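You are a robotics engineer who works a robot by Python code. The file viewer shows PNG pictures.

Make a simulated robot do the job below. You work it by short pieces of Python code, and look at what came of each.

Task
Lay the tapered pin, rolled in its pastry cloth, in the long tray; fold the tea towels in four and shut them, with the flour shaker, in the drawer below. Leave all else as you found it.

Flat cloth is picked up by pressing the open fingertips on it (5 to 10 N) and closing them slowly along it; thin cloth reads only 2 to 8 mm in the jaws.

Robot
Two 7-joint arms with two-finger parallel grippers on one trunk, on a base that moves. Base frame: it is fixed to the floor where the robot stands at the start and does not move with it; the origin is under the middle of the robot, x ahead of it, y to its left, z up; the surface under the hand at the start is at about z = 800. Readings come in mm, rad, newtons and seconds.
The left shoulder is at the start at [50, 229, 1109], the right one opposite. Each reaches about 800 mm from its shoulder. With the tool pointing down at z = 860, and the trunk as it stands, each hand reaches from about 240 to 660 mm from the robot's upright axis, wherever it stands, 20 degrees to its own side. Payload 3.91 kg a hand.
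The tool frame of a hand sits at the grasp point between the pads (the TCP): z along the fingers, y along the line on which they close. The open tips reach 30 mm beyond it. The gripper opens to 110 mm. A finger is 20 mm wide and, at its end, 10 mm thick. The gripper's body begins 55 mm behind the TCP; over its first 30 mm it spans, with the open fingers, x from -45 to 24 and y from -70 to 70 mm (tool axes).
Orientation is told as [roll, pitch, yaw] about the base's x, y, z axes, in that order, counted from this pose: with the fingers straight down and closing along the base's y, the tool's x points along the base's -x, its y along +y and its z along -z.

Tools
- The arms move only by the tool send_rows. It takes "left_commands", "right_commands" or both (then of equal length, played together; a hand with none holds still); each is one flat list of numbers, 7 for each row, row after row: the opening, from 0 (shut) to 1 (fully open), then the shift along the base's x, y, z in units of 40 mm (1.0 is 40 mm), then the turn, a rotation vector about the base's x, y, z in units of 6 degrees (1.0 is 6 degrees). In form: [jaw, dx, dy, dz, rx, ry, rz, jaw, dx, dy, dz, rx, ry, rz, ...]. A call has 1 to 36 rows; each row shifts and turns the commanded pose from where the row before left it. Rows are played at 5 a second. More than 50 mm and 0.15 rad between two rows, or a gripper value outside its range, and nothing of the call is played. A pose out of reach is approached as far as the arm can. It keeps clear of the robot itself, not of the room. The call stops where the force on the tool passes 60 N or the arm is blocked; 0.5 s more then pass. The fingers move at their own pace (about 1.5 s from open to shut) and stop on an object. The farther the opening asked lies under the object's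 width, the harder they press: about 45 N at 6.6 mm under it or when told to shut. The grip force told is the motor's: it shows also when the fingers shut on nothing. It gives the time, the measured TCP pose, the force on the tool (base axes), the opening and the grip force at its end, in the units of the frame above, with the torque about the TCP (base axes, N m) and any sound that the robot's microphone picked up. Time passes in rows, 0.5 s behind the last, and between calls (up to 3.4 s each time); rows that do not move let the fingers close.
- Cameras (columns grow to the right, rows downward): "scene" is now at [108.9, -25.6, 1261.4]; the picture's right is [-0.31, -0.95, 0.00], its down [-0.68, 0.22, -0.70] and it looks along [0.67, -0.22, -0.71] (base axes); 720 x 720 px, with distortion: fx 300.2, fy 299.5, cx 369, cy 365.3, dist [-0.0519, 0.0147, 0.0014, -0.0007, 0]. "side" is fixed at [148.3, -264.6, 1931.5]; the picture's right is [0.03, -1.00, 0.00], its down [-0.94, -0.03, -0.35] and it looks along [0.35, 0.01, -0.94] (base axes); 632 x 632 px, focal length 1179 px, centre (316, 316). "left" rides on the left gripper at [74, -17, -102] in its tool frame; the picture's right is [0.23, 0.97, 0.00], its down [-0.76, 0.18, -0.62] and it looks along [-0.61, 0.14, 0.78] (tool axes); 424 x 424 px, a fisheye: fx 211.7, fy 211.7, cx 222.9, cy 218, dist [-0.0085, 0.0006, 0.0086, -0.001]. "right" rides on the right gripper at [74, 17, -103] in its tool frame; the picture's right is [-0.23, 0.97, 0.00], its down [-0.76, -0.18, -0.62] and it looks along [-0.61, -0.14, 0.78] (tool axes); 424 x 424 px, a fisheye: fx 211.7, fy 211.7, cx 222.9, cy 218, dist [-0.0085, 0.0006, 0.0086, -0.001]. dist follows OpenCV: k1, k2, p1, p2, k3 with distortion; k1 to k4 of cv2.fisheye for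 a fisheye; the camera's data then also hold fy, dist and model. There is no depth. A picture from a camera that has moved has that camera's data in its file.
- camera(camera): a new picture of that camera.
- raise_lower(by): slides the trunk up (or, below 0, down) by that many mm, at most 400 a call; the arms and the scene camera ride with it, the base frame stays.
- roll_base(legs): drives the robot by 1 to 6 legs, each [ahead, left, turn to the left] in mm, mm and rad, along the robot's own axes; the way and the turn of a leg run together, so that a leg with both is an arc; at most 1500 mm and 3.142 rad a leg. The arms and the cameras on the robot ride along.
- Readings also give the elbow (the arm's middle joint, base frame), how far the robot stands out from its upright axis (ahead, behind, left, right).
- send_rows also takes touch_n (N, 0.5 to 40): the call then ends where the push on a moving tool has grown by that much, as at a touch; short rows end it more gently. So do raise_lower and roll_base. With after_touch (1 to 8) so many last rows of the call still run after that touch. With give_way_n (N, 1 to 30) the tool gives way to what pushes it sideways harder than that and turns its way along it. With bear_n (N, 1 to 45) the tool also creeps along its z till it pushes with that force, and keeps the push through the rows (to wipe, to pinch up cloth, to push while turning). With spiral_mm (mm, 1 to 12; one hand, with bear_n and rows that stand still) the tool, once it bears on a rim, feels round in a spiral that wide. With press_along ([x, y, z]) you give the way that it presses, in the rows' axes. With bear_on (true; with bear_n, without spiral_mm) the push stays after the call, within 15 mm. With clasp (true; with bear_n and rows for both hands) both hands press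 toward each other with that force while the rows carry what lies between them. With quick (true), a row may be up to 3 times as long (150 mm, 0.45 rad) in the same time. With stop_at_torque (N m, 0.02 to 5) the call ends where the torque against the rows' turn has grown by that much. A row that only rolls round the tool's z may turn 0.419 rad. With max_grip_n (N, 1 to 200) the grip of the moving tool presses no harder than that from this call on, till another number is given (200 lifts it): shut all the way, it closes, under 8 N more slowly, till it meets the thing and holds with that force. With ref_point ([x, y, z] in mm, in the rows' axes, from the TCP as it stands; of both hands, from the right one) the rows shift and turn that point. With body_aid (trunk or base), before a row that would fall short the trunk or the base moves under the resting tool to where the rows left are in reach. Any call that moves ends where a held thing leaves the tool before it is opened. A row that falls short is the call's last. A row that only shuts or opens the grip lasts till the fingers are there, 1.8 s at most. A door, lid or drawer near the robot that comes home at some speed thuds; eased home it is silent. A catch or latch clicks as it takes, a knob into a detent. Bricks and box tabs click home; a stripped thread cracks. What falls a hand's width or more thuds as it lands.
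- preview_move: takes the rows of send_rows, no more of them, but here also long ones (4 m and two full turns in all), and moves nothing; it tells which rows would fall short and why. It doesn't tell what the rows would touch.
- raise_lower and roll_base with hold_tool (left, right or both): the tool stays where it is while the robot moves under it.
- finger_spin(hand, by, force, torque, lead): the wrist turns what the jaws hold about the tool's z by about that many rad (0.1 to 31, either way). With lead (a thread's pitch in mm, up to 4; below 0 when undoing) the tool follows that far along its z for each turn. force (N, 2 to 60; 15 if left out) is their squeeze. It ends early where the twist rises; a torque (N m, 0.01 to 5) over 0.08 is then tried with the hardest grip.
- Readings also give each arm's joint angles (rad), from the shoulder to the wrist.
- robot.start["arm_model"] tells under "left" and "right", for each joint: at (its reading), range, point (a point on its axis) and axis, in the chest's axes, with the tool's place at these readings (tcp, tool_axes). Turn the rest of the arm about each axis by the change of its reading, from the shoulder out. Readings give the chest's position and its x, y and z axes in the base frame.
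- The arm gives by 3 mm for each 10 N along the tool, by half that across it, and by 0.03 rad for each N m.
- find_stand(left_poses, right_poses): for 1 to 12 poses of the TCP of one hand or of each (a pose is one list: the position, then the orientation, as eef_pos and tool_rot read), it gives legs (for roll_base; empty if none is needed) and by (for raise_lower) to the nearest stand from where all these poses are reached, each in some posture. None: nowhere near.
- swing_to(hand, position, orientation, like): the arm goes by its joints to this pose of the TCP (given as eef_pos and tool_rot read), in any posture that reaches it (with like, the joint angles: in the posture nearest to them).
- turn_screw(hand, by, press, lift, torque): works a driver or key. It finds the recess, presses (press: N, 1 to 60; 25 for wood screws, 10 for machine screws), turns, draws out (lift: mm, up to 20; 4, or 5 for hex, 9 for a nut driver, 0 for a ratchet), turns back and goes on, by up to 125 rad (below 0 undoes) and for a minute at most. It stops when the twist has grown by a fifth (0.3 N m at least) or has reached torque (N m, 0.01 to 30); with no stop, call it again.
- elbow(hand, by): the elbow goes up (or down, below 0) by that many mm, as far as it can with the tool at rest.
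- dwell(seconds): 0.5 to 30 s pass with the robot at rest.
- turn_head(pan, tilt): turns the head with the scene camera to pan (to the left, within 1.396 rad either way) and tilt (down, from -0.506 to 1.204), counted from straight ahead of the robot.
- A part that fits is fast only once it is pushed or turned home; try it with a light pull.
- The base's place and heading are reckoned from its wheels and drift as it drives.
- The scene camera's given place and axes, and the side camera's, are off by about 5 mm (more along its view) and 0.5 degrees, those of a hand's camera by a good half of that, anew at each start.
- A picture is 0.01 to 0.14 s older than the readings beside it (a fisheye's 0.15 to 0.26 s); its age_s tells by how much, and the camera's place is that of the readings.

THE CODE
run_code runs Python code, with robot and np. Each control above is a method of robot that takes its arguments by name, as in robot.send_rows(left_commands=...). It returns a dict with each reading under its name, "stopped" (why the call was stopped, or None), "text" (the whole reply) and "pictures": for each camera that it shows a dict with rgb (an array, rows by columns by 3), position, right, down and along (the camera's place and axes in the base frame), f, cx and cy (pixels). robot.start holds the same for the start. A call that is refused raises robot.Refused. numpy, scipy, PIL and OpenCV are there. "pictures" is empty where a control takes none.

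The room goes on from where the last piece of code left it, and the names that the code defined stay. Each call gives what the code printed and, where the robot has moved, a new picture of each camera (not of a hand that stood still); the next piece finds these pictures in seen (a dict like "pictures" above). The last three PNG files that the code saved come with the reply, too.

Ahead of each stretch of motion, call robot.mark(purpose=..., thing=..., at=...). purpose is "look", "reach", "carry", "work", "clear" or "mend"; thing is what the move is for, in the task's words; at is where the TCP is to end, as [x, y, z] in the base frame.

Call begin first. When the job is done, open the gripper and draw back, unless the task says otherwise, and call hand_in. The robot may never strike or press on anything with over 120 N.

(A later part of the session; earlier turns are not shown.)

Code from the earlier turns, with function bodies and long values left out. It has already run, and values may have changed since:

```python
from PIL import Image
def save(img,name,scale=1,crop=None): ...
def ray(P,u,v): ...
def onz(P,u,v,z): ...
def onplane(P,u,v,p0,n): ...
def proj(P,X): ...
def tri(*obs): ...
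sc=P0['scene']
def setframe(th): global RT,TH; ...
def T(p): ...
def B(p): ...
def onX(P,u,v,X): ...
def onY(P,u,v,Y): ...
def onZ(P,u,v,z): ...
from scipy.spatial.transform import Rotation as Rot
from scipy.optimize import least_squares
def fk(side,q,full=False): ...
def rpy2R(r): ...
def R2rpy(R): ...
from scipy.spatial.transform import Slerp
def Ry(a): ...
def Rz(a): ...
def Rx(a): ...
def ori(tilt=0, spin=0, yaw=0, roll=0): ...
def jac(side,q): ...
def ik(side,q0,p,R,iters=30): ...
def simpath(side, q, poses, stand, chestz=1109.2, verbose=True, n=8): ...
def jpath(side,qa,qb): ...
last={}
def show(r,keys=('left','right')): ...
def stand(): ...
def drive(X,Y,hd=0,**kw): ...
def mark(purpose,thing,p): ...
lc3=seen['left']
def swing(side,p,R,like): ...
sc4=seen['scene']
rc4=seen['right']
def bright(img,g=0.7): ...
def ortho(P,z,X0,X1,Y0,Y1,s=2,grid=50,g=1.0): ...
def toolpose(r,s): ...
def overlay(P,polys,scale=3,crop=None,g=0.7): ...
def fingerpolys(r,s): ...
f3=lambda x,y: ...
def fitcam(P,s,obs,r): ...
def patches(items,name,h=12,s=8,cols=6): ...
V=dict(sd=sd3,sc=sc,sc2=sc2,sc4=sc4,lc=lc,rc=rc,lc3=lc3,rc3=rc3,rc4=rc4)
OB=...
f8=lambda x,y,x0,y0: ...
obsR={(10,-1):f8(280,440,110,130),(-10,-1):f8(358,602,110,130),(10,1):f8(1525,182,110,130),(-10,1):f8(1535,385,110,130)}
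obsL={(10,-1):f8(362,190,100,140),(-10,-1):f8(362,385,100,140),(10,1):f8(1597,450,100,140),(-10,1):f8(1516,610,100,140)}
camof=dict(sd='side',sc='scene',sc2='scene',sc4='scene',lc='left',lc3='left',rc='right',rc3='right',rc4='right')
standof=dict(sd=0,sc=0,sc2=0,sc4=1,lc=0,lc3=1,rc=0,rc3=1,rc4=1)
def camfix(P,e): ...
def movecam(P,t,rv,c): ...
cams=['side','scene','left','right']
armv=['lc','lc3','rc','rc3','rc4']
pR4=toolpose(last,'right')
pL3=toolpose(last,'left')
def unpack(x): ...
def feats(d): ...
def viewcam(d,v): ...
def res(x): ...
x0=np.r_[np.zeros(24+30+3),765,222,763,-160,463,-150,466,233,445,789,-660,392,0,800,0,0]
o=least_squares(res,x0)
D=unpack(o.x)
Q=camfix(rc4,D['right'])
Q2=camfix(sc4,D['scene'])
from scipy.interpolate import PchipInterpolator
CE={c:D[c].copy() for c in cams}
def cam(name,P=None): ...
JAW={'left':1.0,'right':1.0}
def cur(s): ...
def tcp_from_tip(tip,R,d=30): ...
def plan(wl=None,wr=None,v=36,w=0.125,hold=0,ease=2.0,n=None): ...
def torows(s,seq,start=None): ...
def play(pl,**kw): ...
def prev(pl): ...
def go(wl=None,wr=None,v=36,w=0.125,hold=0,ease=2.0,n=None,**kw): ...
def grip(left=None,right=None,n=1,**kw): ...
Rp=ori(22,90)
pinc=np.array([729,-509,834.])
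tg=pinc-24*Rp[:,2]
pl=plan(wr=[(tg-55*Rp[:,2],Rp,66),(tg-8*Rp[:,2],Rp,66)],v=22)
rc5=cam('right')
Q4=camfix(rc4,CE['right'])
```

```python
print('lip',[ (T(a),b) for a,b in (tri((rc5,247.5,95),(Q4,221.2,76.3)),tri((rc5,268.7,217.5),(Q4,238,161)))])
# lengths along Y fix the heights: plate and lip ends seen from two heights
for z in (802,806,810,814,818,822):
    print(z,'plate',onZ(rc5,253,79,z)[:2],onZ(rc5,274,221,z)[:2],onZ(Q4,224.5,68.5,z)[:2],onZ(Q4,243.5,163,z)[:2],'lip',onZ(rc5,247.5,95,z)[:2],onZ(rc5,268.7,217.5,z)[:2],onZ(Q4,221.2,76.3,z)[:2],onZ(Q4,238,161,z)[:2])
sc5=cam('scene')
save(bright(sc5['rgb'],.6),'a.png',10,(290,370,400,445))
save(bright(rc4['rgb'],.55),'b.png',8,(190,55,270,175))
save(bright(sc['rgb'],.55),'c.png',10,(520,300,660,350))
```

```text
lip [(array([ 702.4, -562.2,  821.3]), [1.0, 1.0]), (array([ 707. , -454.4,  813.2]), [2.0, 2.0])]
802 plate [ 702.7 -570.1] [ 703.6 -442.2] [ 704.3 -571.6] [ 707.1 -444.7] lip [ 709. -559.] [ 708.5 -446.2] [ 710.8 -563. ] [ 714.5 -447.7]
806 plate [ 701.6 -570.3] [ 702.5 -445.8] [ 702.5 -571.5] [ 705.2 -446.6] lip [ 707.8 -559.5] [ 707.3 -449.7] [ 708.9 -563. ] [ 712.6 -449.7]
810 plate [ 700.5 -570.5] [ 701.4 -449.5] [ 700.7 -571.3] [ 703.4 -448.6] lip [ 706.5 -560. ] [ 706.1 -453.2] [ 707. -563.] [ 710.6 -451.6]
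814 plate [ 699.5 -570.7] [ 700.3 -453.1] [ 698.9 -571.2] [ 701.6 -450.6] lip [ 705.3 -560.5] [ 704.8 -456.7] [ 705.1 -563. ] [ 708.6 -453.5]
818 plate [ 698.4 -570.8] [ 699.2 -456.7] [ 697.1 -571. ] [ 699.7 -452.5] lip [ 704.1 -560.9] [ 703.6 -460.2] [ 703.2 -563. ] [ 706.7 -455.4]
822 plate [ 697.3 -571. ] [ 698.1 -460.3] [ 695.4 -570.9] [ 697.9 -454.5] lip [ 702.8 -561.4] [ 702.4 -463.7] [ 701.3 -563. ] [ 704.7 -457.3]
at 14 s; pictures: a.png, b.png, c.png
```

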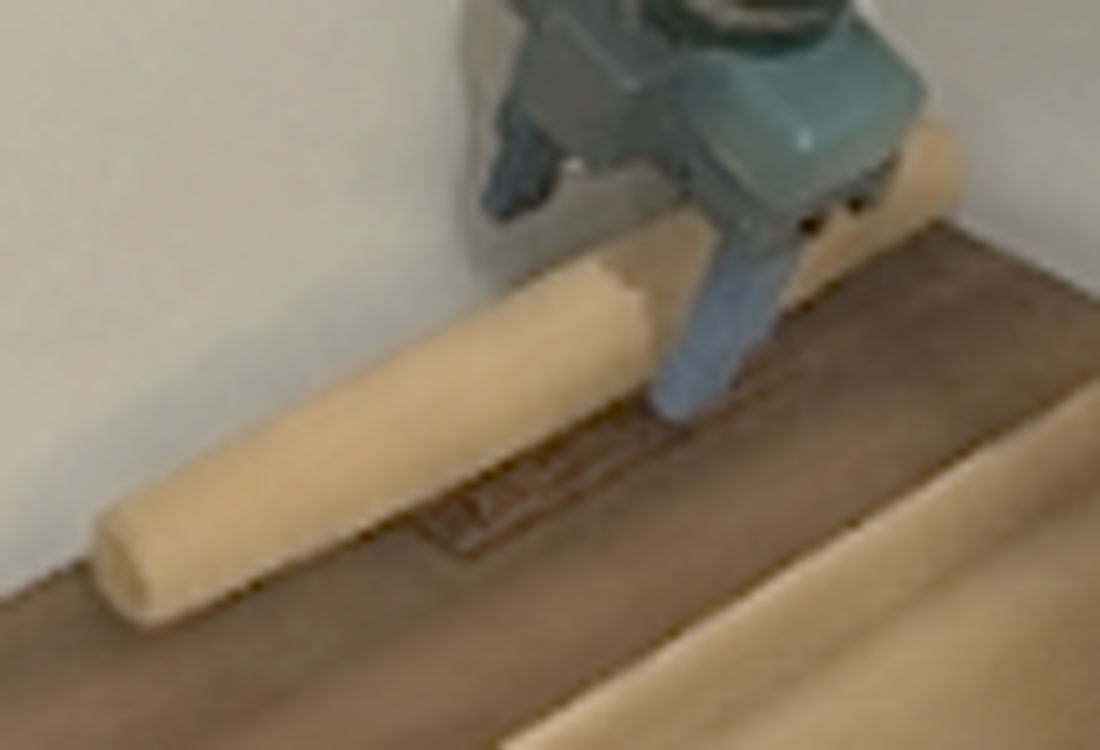

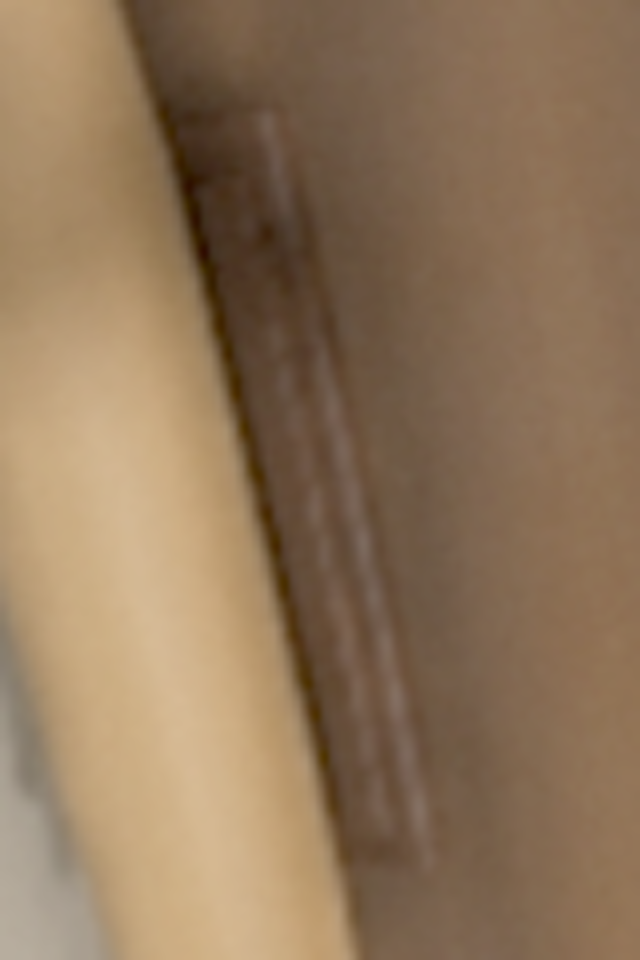

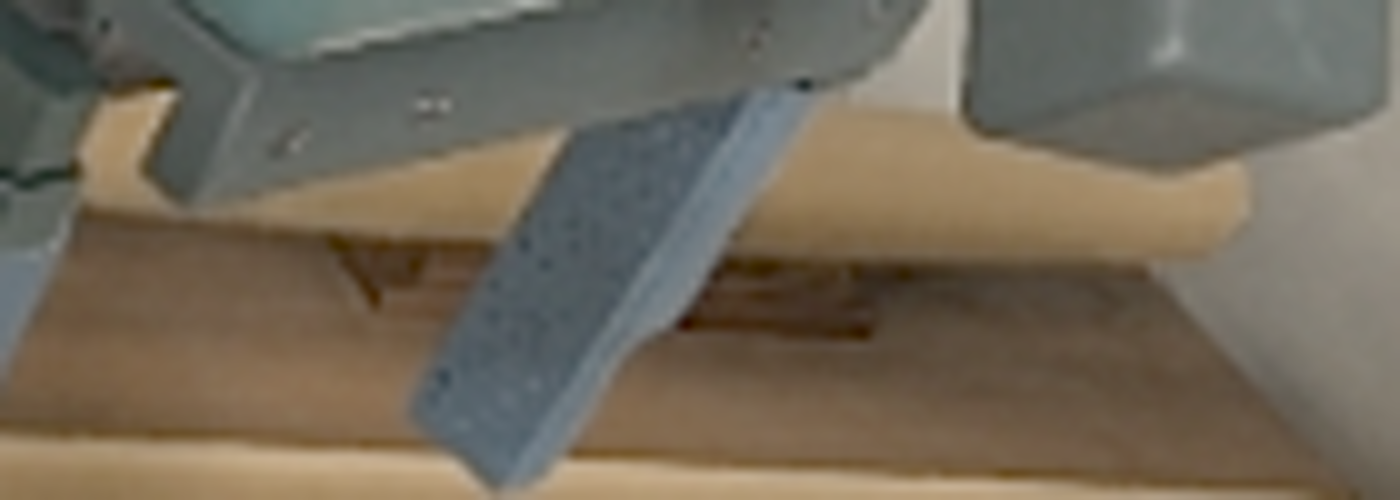

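```python
Rp=ori(15,90); tg=tcp_from_tip([731,-509,823.5],Rp)
mark("reach","tapered pin",tg)
r=go(wr=[(tg,Rp,58)],v=8,w=0.06,ease=1,touch_n=5)
if not r['stopped']:
    r=grip(right=0,max_grip_n=35)
```

```text
t 15.2 stopped: None
right tcp [ 722.8 -508.7  852.6] tip [ 730.4 -508.8  823.6] z [0.25, -0.0, -0.97] F [-0.2 -0.3  0.6] gap 58.5 grip 0.1 q [1.39, 0.76, -1.44, 0.48, 1.58, -1.21, -1.87] elb [ 394. -407. 1071.]
  >> right joints allow a turn about the tool's z of: [4.887, -1.047]
t 16.1 stopped: None
right tcp [ 723.2 -508.6  853. ] tip [ 730.8 -508.7  824. ] z [0.25, -0.0, -0.97] F [-0.1 -0.1  0.7] gap 37.7 grip 26.2 q [1.39, 0.76, -1.44, 0.48, 1.58, -1.21, -1.87] elb [ 394. -408. 1071.]
  >> right joints allow a turn about the tool's z of: [4.887, -1.047]
at 16 s; pictures: scene, right, side
```

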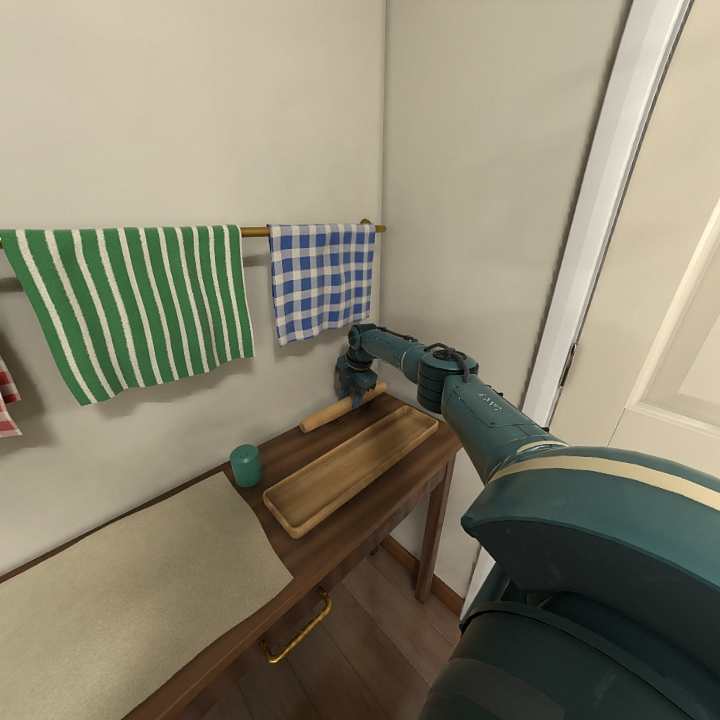

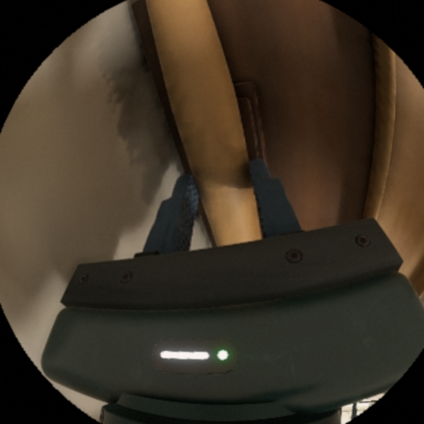

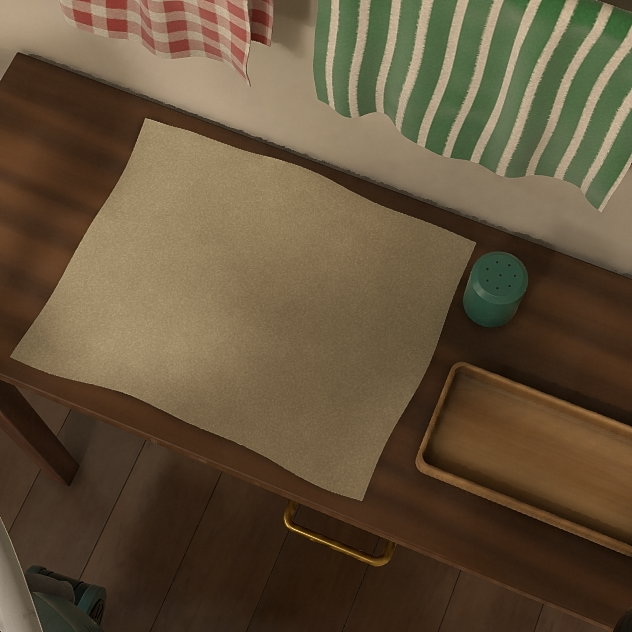

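```python
Rv=ori(0,90); Rp=ori(15,90)
tg=tcp_from_tip([585,34,832],Rv)
mark("carry","tapered pin",tg)
pl=plan(wr=[(np.array([712,-507,890]),Rp,None),(np.array([640,-440,925]),ori(10,90),None),(np.array([590,-250,930]),Rv,None),(np.array([585,-20,905]),Rv,None),(tg,Rv,None)],v=32,ease=3)
prev(pl); r=play(pl)
```

```text
preview 24 rows: every row is in reach
t 17.3 stopped: stopped in row 4 (right hand): the held thing left the tool; the commanded pose is now the measured one
right tcp [ 702.8 -502.7  897.3] tip [ 710.3 -502.7  868.3] z [0.25, -0.0, -0.97] F [-0.2  0.3 -0.1] gap 10.0 grip 0.1 q [1.48, 0.93, -1.49, 0.8, 1.56, -1.28, -1.71] elb [ 360. -444. 1094.]
  >> right joints allow a turn about the tool's z of: [4.712, -1.222]
  >> stopped in row 4 (right hand): the held thing left the tool; the commanded pose is now the measured one
at 17 s; pictures: scene, right, side
```

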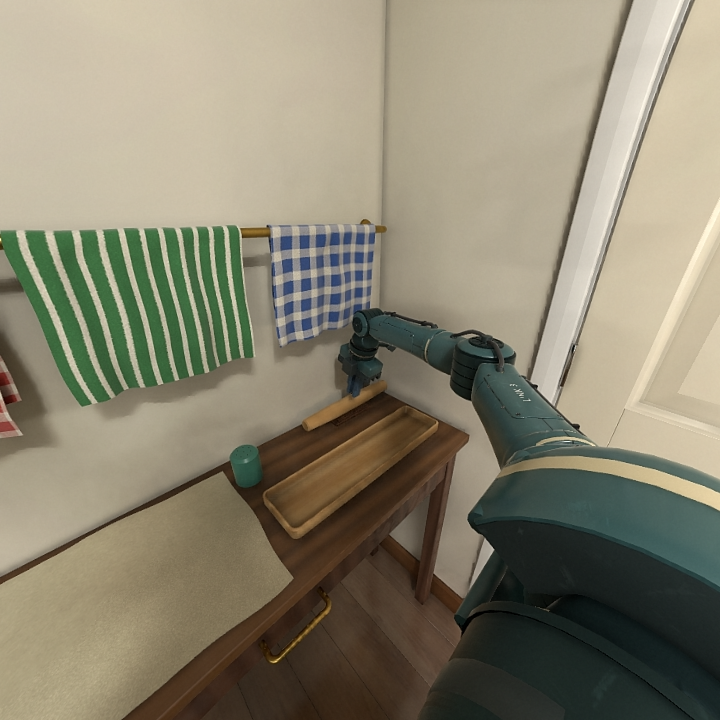

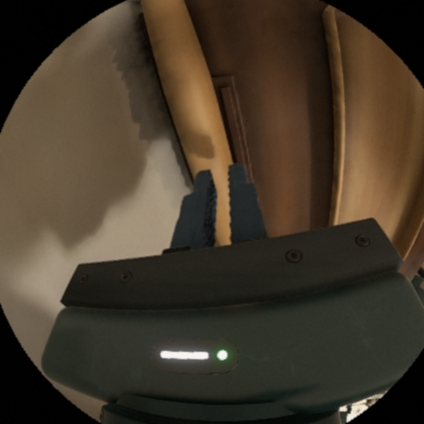

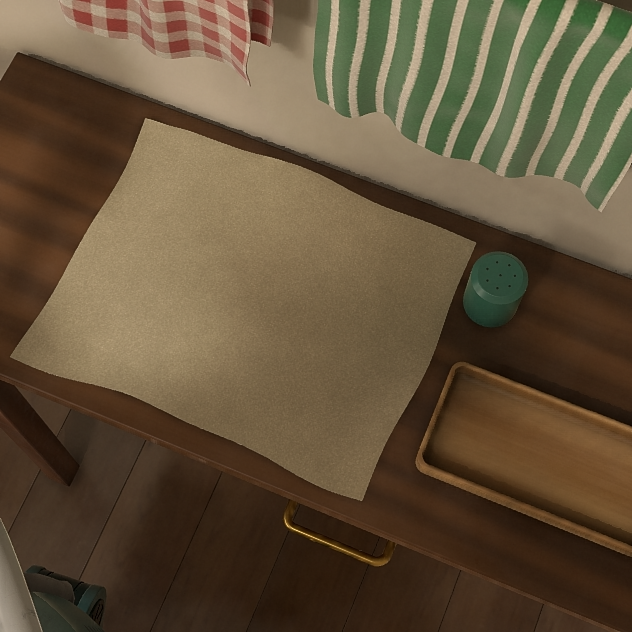

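```python
r=robot.turn_head(pan=0.0,tilt=0.72); last.update({k:v for k,v in r.items() if k!='pictures'})
Image.fromarray(ortho(cam('side'),803,420,810,-240,300,2)).save('a.png')
Image.fromarray(ortho(cam('side'),838,420,810,-240,300,2)).save('b.png')
```

```text
at 19 s; pictures: scene, right, side, a.png, b.png
```

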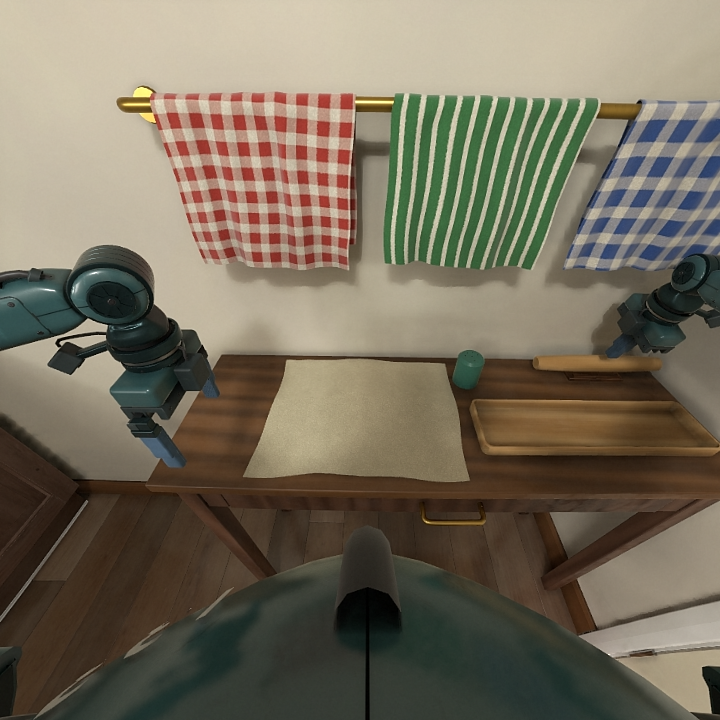

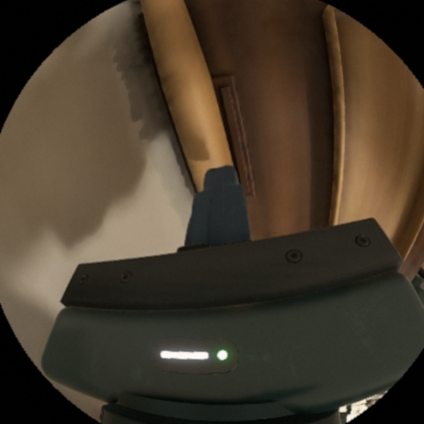

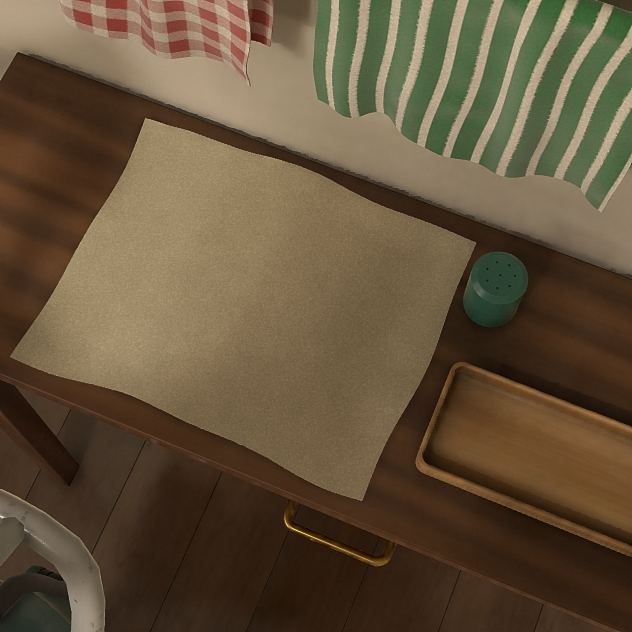

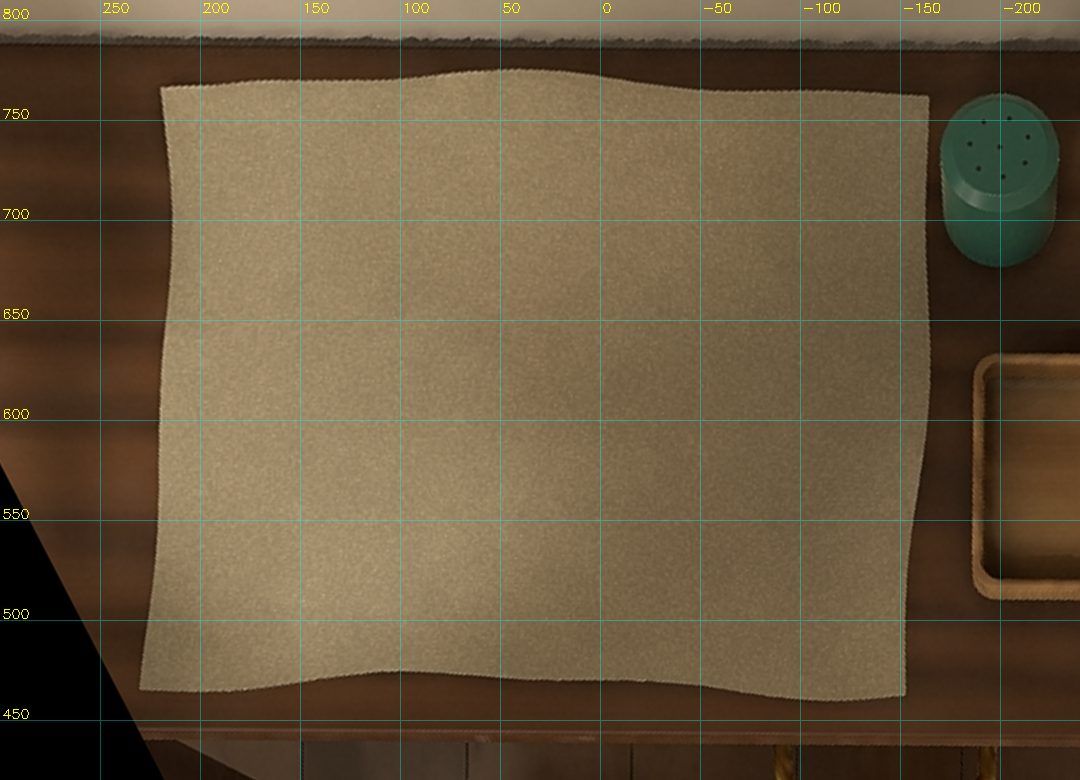

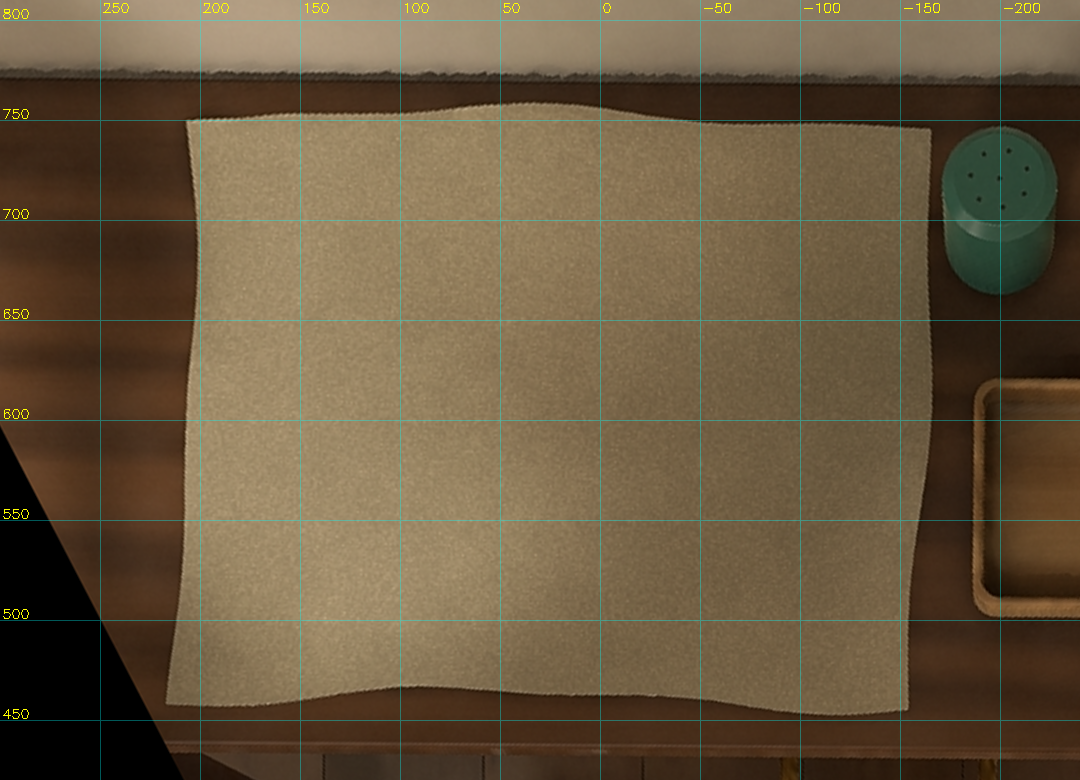

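```python
rc6=cam('right'); sc6=cam('scene'); sd6=cam('side')
print(T(rc6['position']),T(sc6['position']),cur('right')[0],last['right_finger_gap'])
p,R=toolpose(last,'right')
def box(c,R,xs,ys,zs):
    P=lambda a,b,d:c+R@np.array([xs[a],ys[b],zs[d]])
    return [P(0,0,0),P(1,0,0),P(1,1,0),P(0,1,0),P(0,0,0),P(0,0,1),P(1,0,1),P(1,0,0),P(1,0,1),P(1,1,1),P(1,1,0),P(1,1,1),P(0,1,1),P(0,1,0),P(0,1,1),P(0,0,1)]
Image.fromarray(overlay(sc6,[(box(p,R,(-10,10),(-12,12),(0,30)),(255,255,0)),(box(p,R,(-45,24),(-62,62),(-85,-55)),(255,0,0))],10,(520,290,680,395))).save('a.png')
Image.fromarray(np.vstack([ortho(rc6,826,680,790,-680,-340,4,grid=20,g=0.6),ortho(sc6,826,680,790,-680,-340,4,grid=20,g=0.6)])).save('b.png')
for nm,uv in (('bar right',(373,218)),('bar left',(82,260))):
    o,d=ray(rc6,*uv); o=R.T@(o-p); d=R.T@d; print(nm,o+d*(-55-o[2])/d[2], o+d*(24-o[0])/d[0])
```

```text
[ 661.1 -571.1  992.1] [ 217.6   16.  1275.3] [ 702.7 -502.8  897.3] 0.0
bar right [ 20.1  58.7 -55. ] [ 24.   55.3 -58.8]
bar left [ 22.9 -55.2 -55. ] [ 24.  -53.5 -56.1]
at 19 s; pictures: a.png, b.png
```

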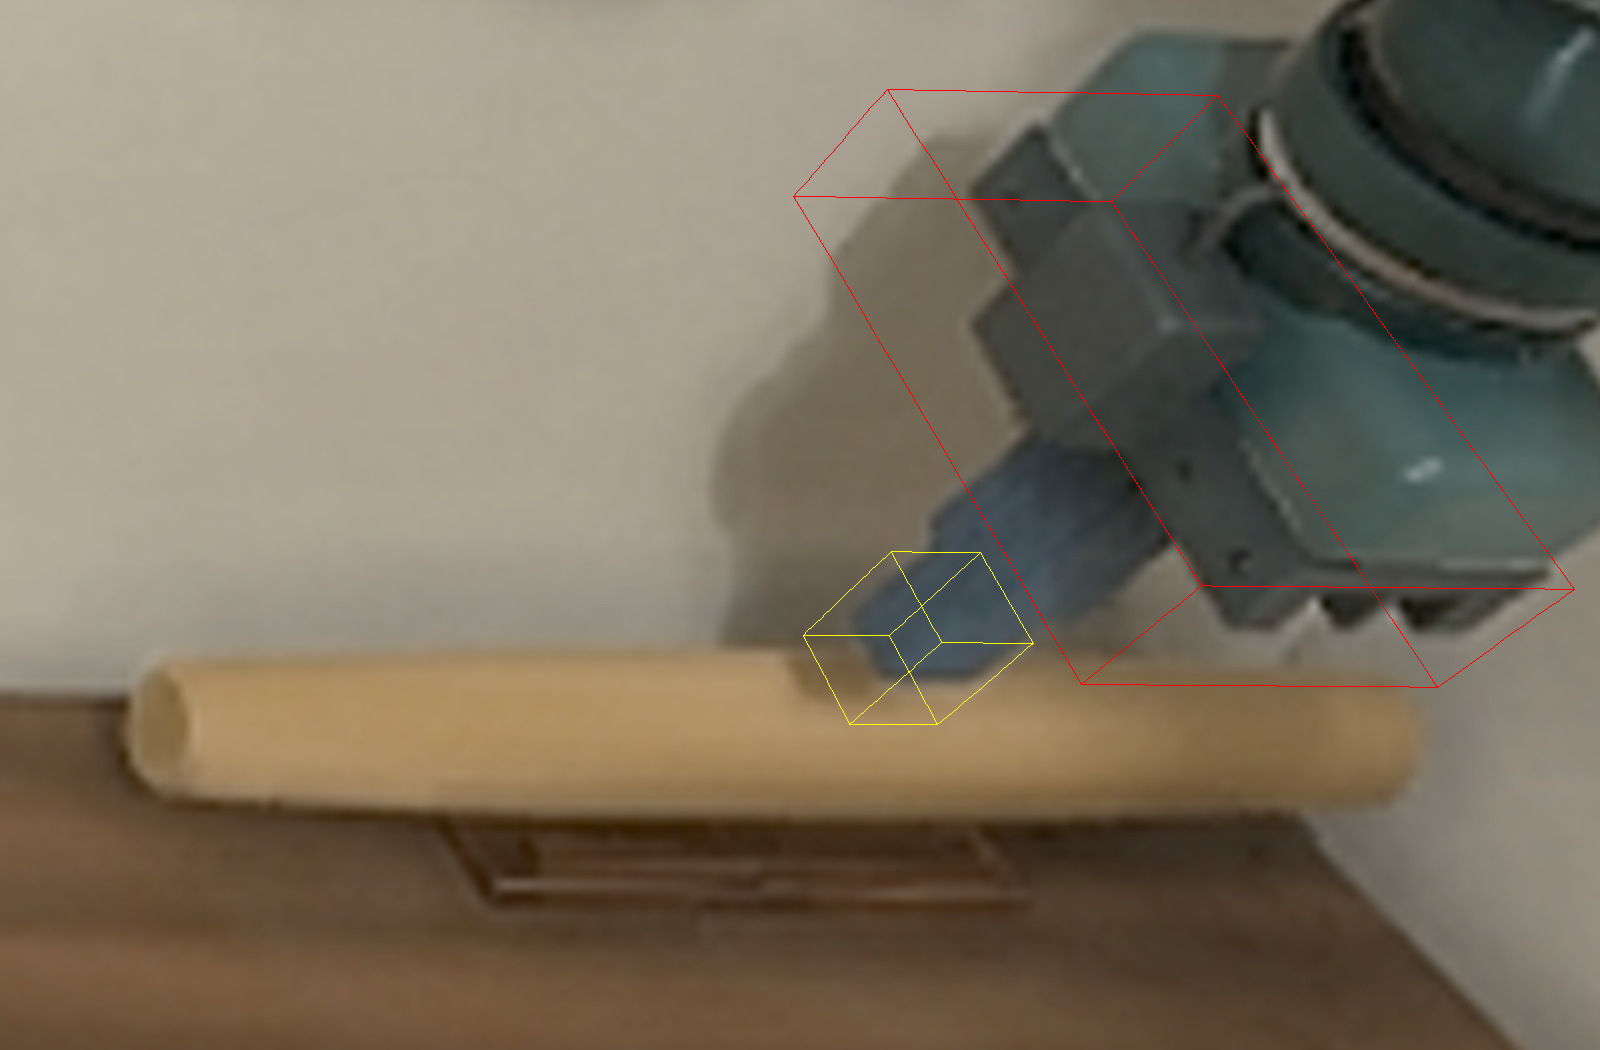

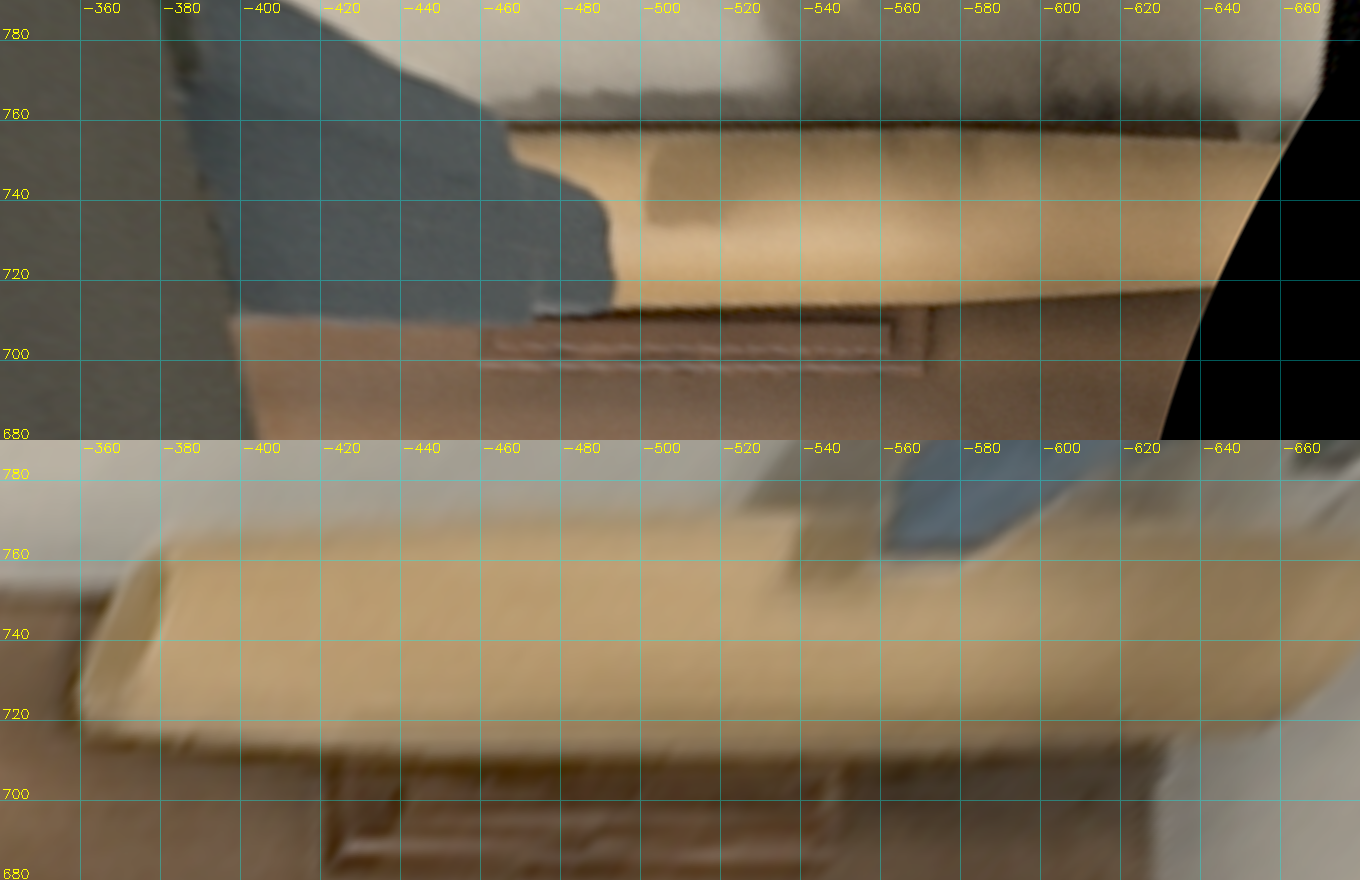

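```python
Rp=ori(14,90); tg=tcp_from_tip([739,-507,812],Rp)
mark("mend","tapered pin",tg)
r=show(drive(150,20,hold_tool='right'),('right',)); print(stand())
r=go(wr=[(tcp_from_tip([727,-506,862],Rp),Rp,54)],n=5,ease=1)
print(seen['right']['age_s'])
```

```text
t 20.8 stopped: None
right tcp [ 701.4 -503.1  897.4] tip [ 709.  -503.   868.4] z [0.25, 0.0, -0.97] F [-0.3  0.1  0.3] gap 0.0 grip 34.1 q [1.45, 1.1, -1.49, 1.08, 1.54, -1.27, -1.6] elb [ 354. -477. 1095.]
(np.float64(144.65466965531755), np.float64(21.41603480831479), np.float64(-0.097297506657306))
t 22.1 stopped: None
right tcp [ 720.1 -506.   890.9] tip [ 727.4 -505.8  861.8] z [0.24, 0.01, -0.97] F [-0.3  0.2  0.1] gap 54.0 grip 0.1 q [1.44, 1.01, -1.48, 0.93, 1.55, -1.28, -1.67] elb [ 378. -462. 1091.]
  >> right joints allow a turn about the tool's z of: [4.538, -1.222]
0.184
at 22 s; pictures: scene, right, left, side
```

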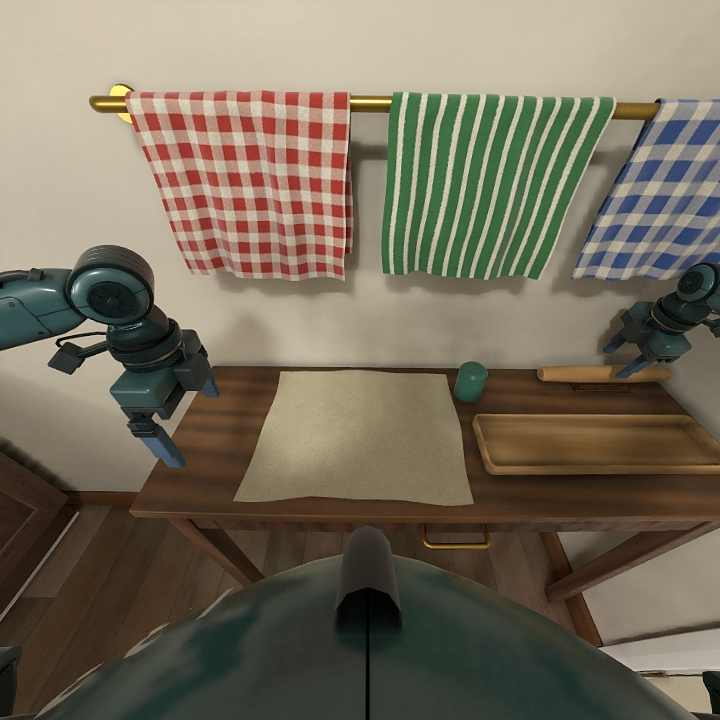

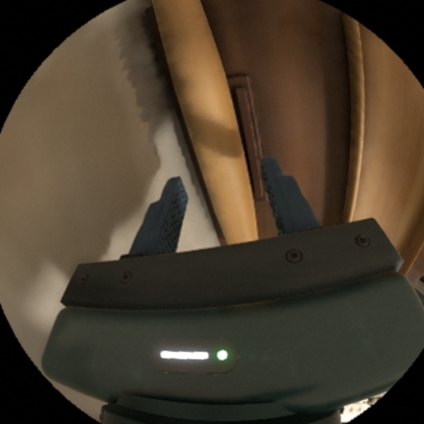

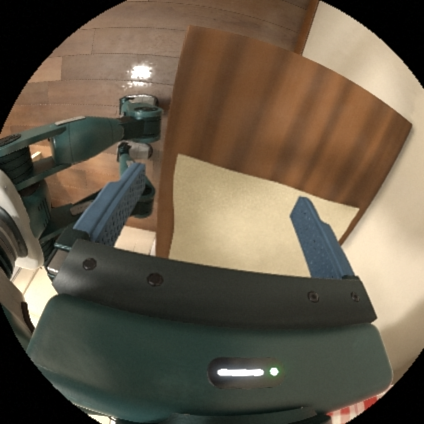

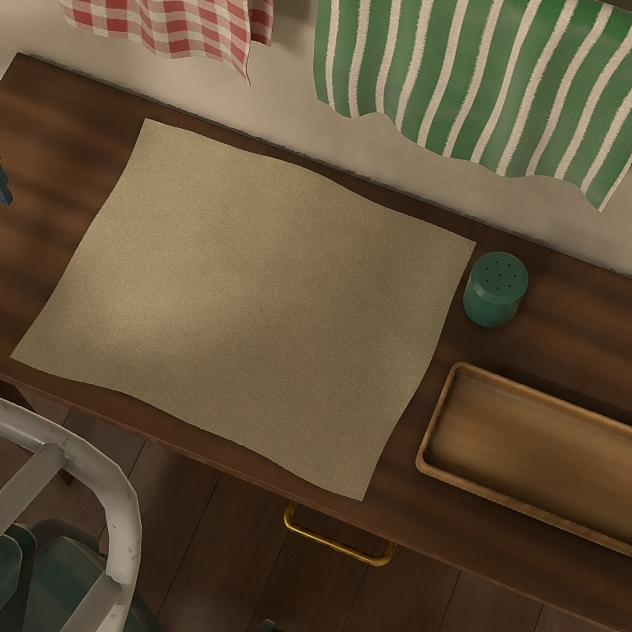

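```python
rc7=cam('right'); sc7=cam('scene'); lc7=cam('left')
Image.fromarray(ortho(rc7,818,680,790,-680,-340,4,grid=20,g=0.6)).save('b.png'); print(T(rc7['position']))
```

```text
[ 679.4 -575.1  985.5]
at 22 s; pictures: b.png
```

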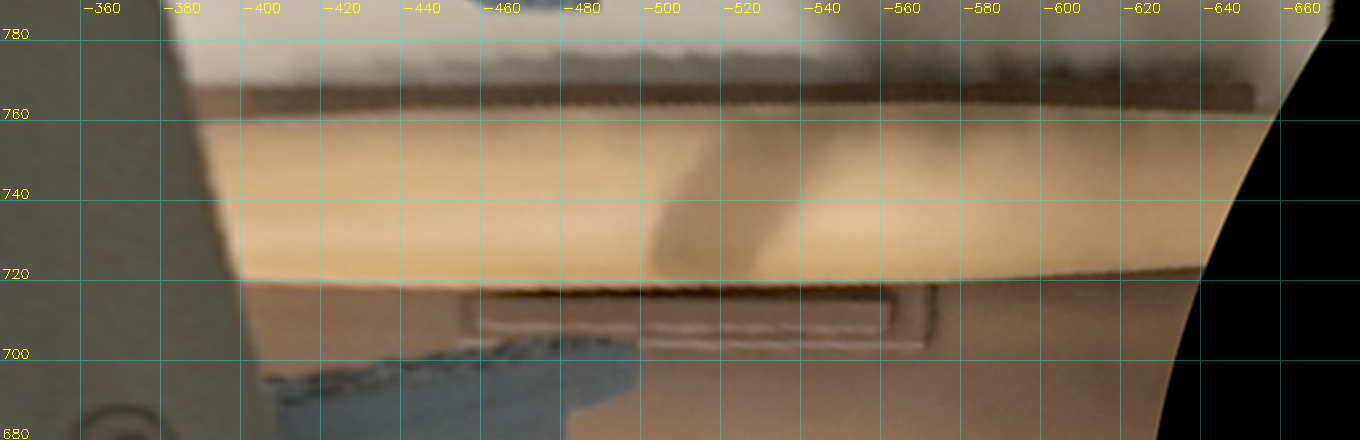

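```python
tg=tcp_from_tip([741.5,-508,808],Rp)
r=go(wr=[(tcp_from_tip([736,-507.5,830],Rp),Rp,50)],v=14,ease=1)
r=go(wr=[(tg,Rp,50)],v=2.5,ease=0.5,touch_n=3)
```

```text
t 23.3 stopped: None
right tcp [ 728.1 -507.7  858.6] tip [ 735.3 -507.8  829.5] z [0.24, -0.0, -0.97] F [-0.5  0.1  0.3] gap 50.0 grip 0.0 q [1.38, 0.96, -1.47, 0.84, 1.55, -1.22, -1.7] elb [ 389. -451. 1078.]
  >> right joints allow a turn about the tool's z of: [4.712, -1.222]
t 25.7 stopped: stopped in row 10 (right hand): the force on the tool changed by as much as was asked; the commanded pose now lies on the row's line, as far along as the tool got
right tcp [ 733.4 -507.1  843.2] tip [ 740.6 -507.1  814.1] z [0.24, -0.0, -0.97] F [-0.2 -0.1  0.4] gap 50.0 grip 0.1 q [1.35, 0.92, -1.46, 0.78, 1.56, -1.19, -1.72] elb [ 397. -444. 1070.]
  >> right joints allow a turn about the tool's z of: [4.712, -1.222]
  >> stopped in row 10 (right hand): the force on the tool changed by as much as was asked; the commanded pose now lies on the row's line, as far along as the tool got
at 26 s; pictures: scene, right, side
```

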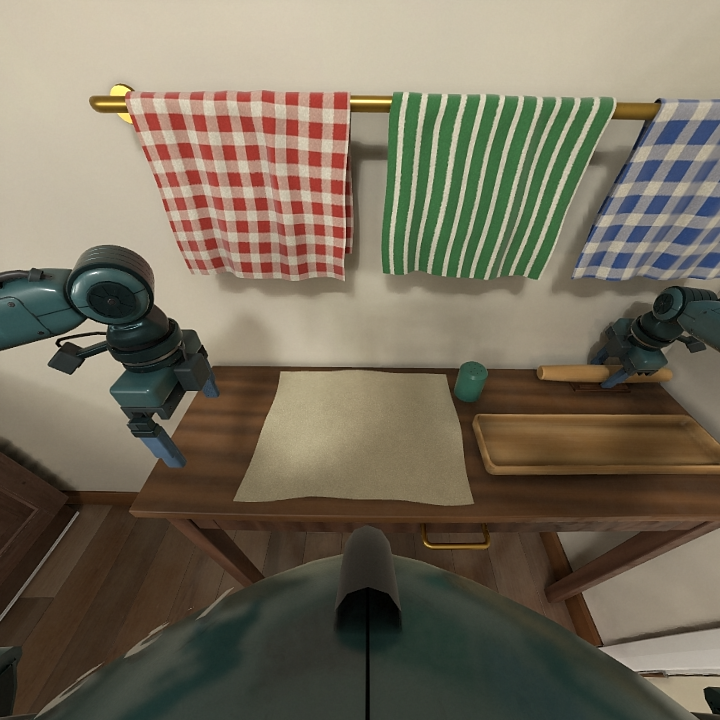

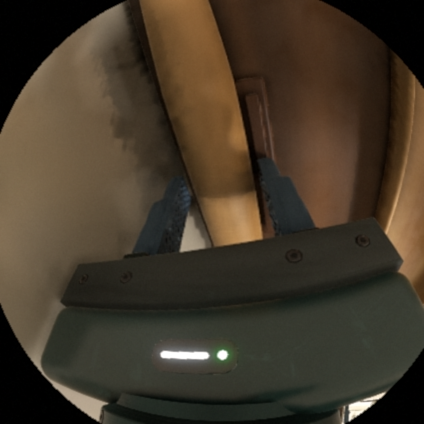

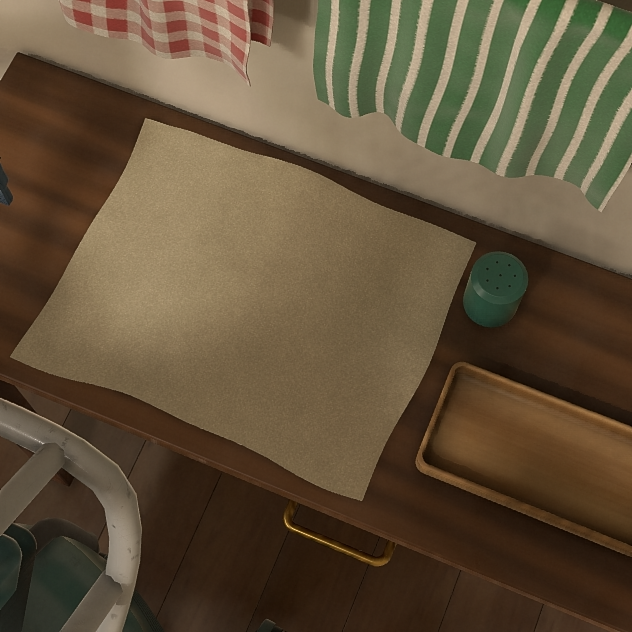

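```python
r=grip(right=0,max_grip_n=40)
gp=cam('right',robot.camera(camera='right')['pictures']['right'])
save(bright(gp['rgb'],.55),'a.png',4,(120,0,340,260))
```

```text
t 26.7 stopped: None
right tcp [ 733.2 -507.4  843.1] tip [ 740.4 -507.4  814. ] z [0.24, -0.0, -0.97] F [-0.3 -0.   0.3] gap 40.0 grip 39.1 q [1.35, 0.92, -1.46, 0.78, 1.56, -1.19, -1.72] elb [ 397. -444. 1070.]
  >> right joints allow a turn about the tool's z of: [4.712, -1.222]
at 27 s; pictures: scene, right, side, a.png
```

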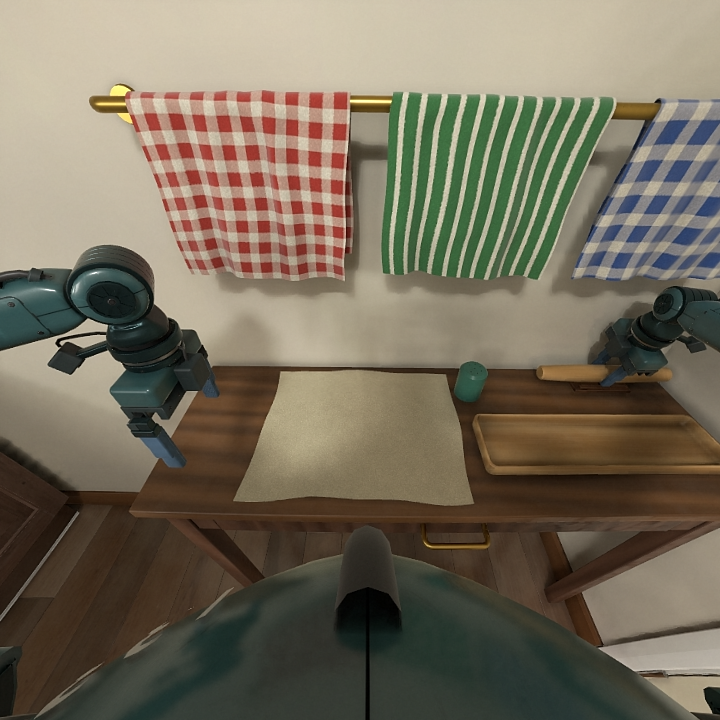

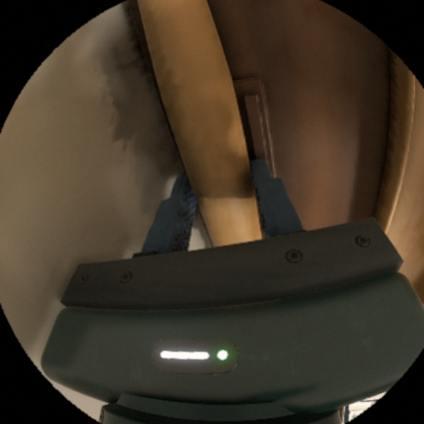

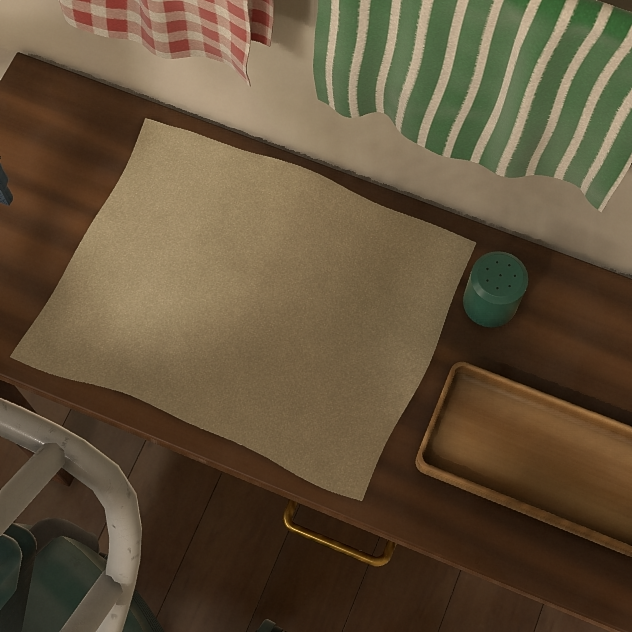

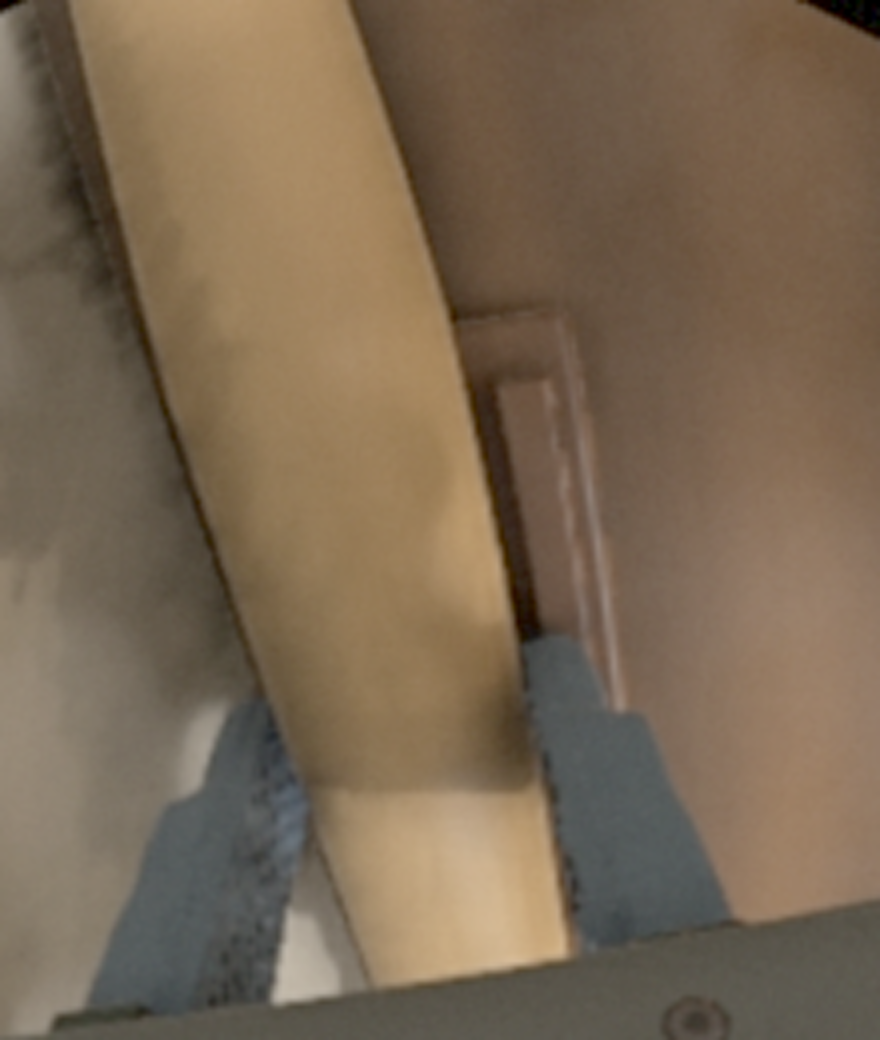

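```python
tg=tcp_from_tip([590,32,835],Rv)
mark("carry","tapered pin",tg)
pl=plan(wr=[(np.array([729,-507,868]),Rp,None),(np.array([700,-495,900]),Rp,None),(np.array([640,-430,920]),ori(9,90),None),(np.array([594,-250,925]),Rv,None),(np.array([590,-30,905]),Rv,None),(tg,Rv,None)],v=30,ease=4)
prev(pl); r=play(pl)
```

```text
preview 26 rows: every row is in reach
t 32.2 stopped: None
right tcp [590.1  31.6 864.7] tip [590.   31.6 834.7] z [-0.0, -0.0, -1.0] F [ 0.   0.  -1.8] gap 40.0 grip 39.3 q [1.42, 0.21, -1.57, 1.54, 1.43, -1.54, -0.24] elb [ 501. -255. 1067.]
  >> right joints allow a turn about the tool's z of: [3.316, -2.618]
at 32 s; pictures: scene, right, side
```

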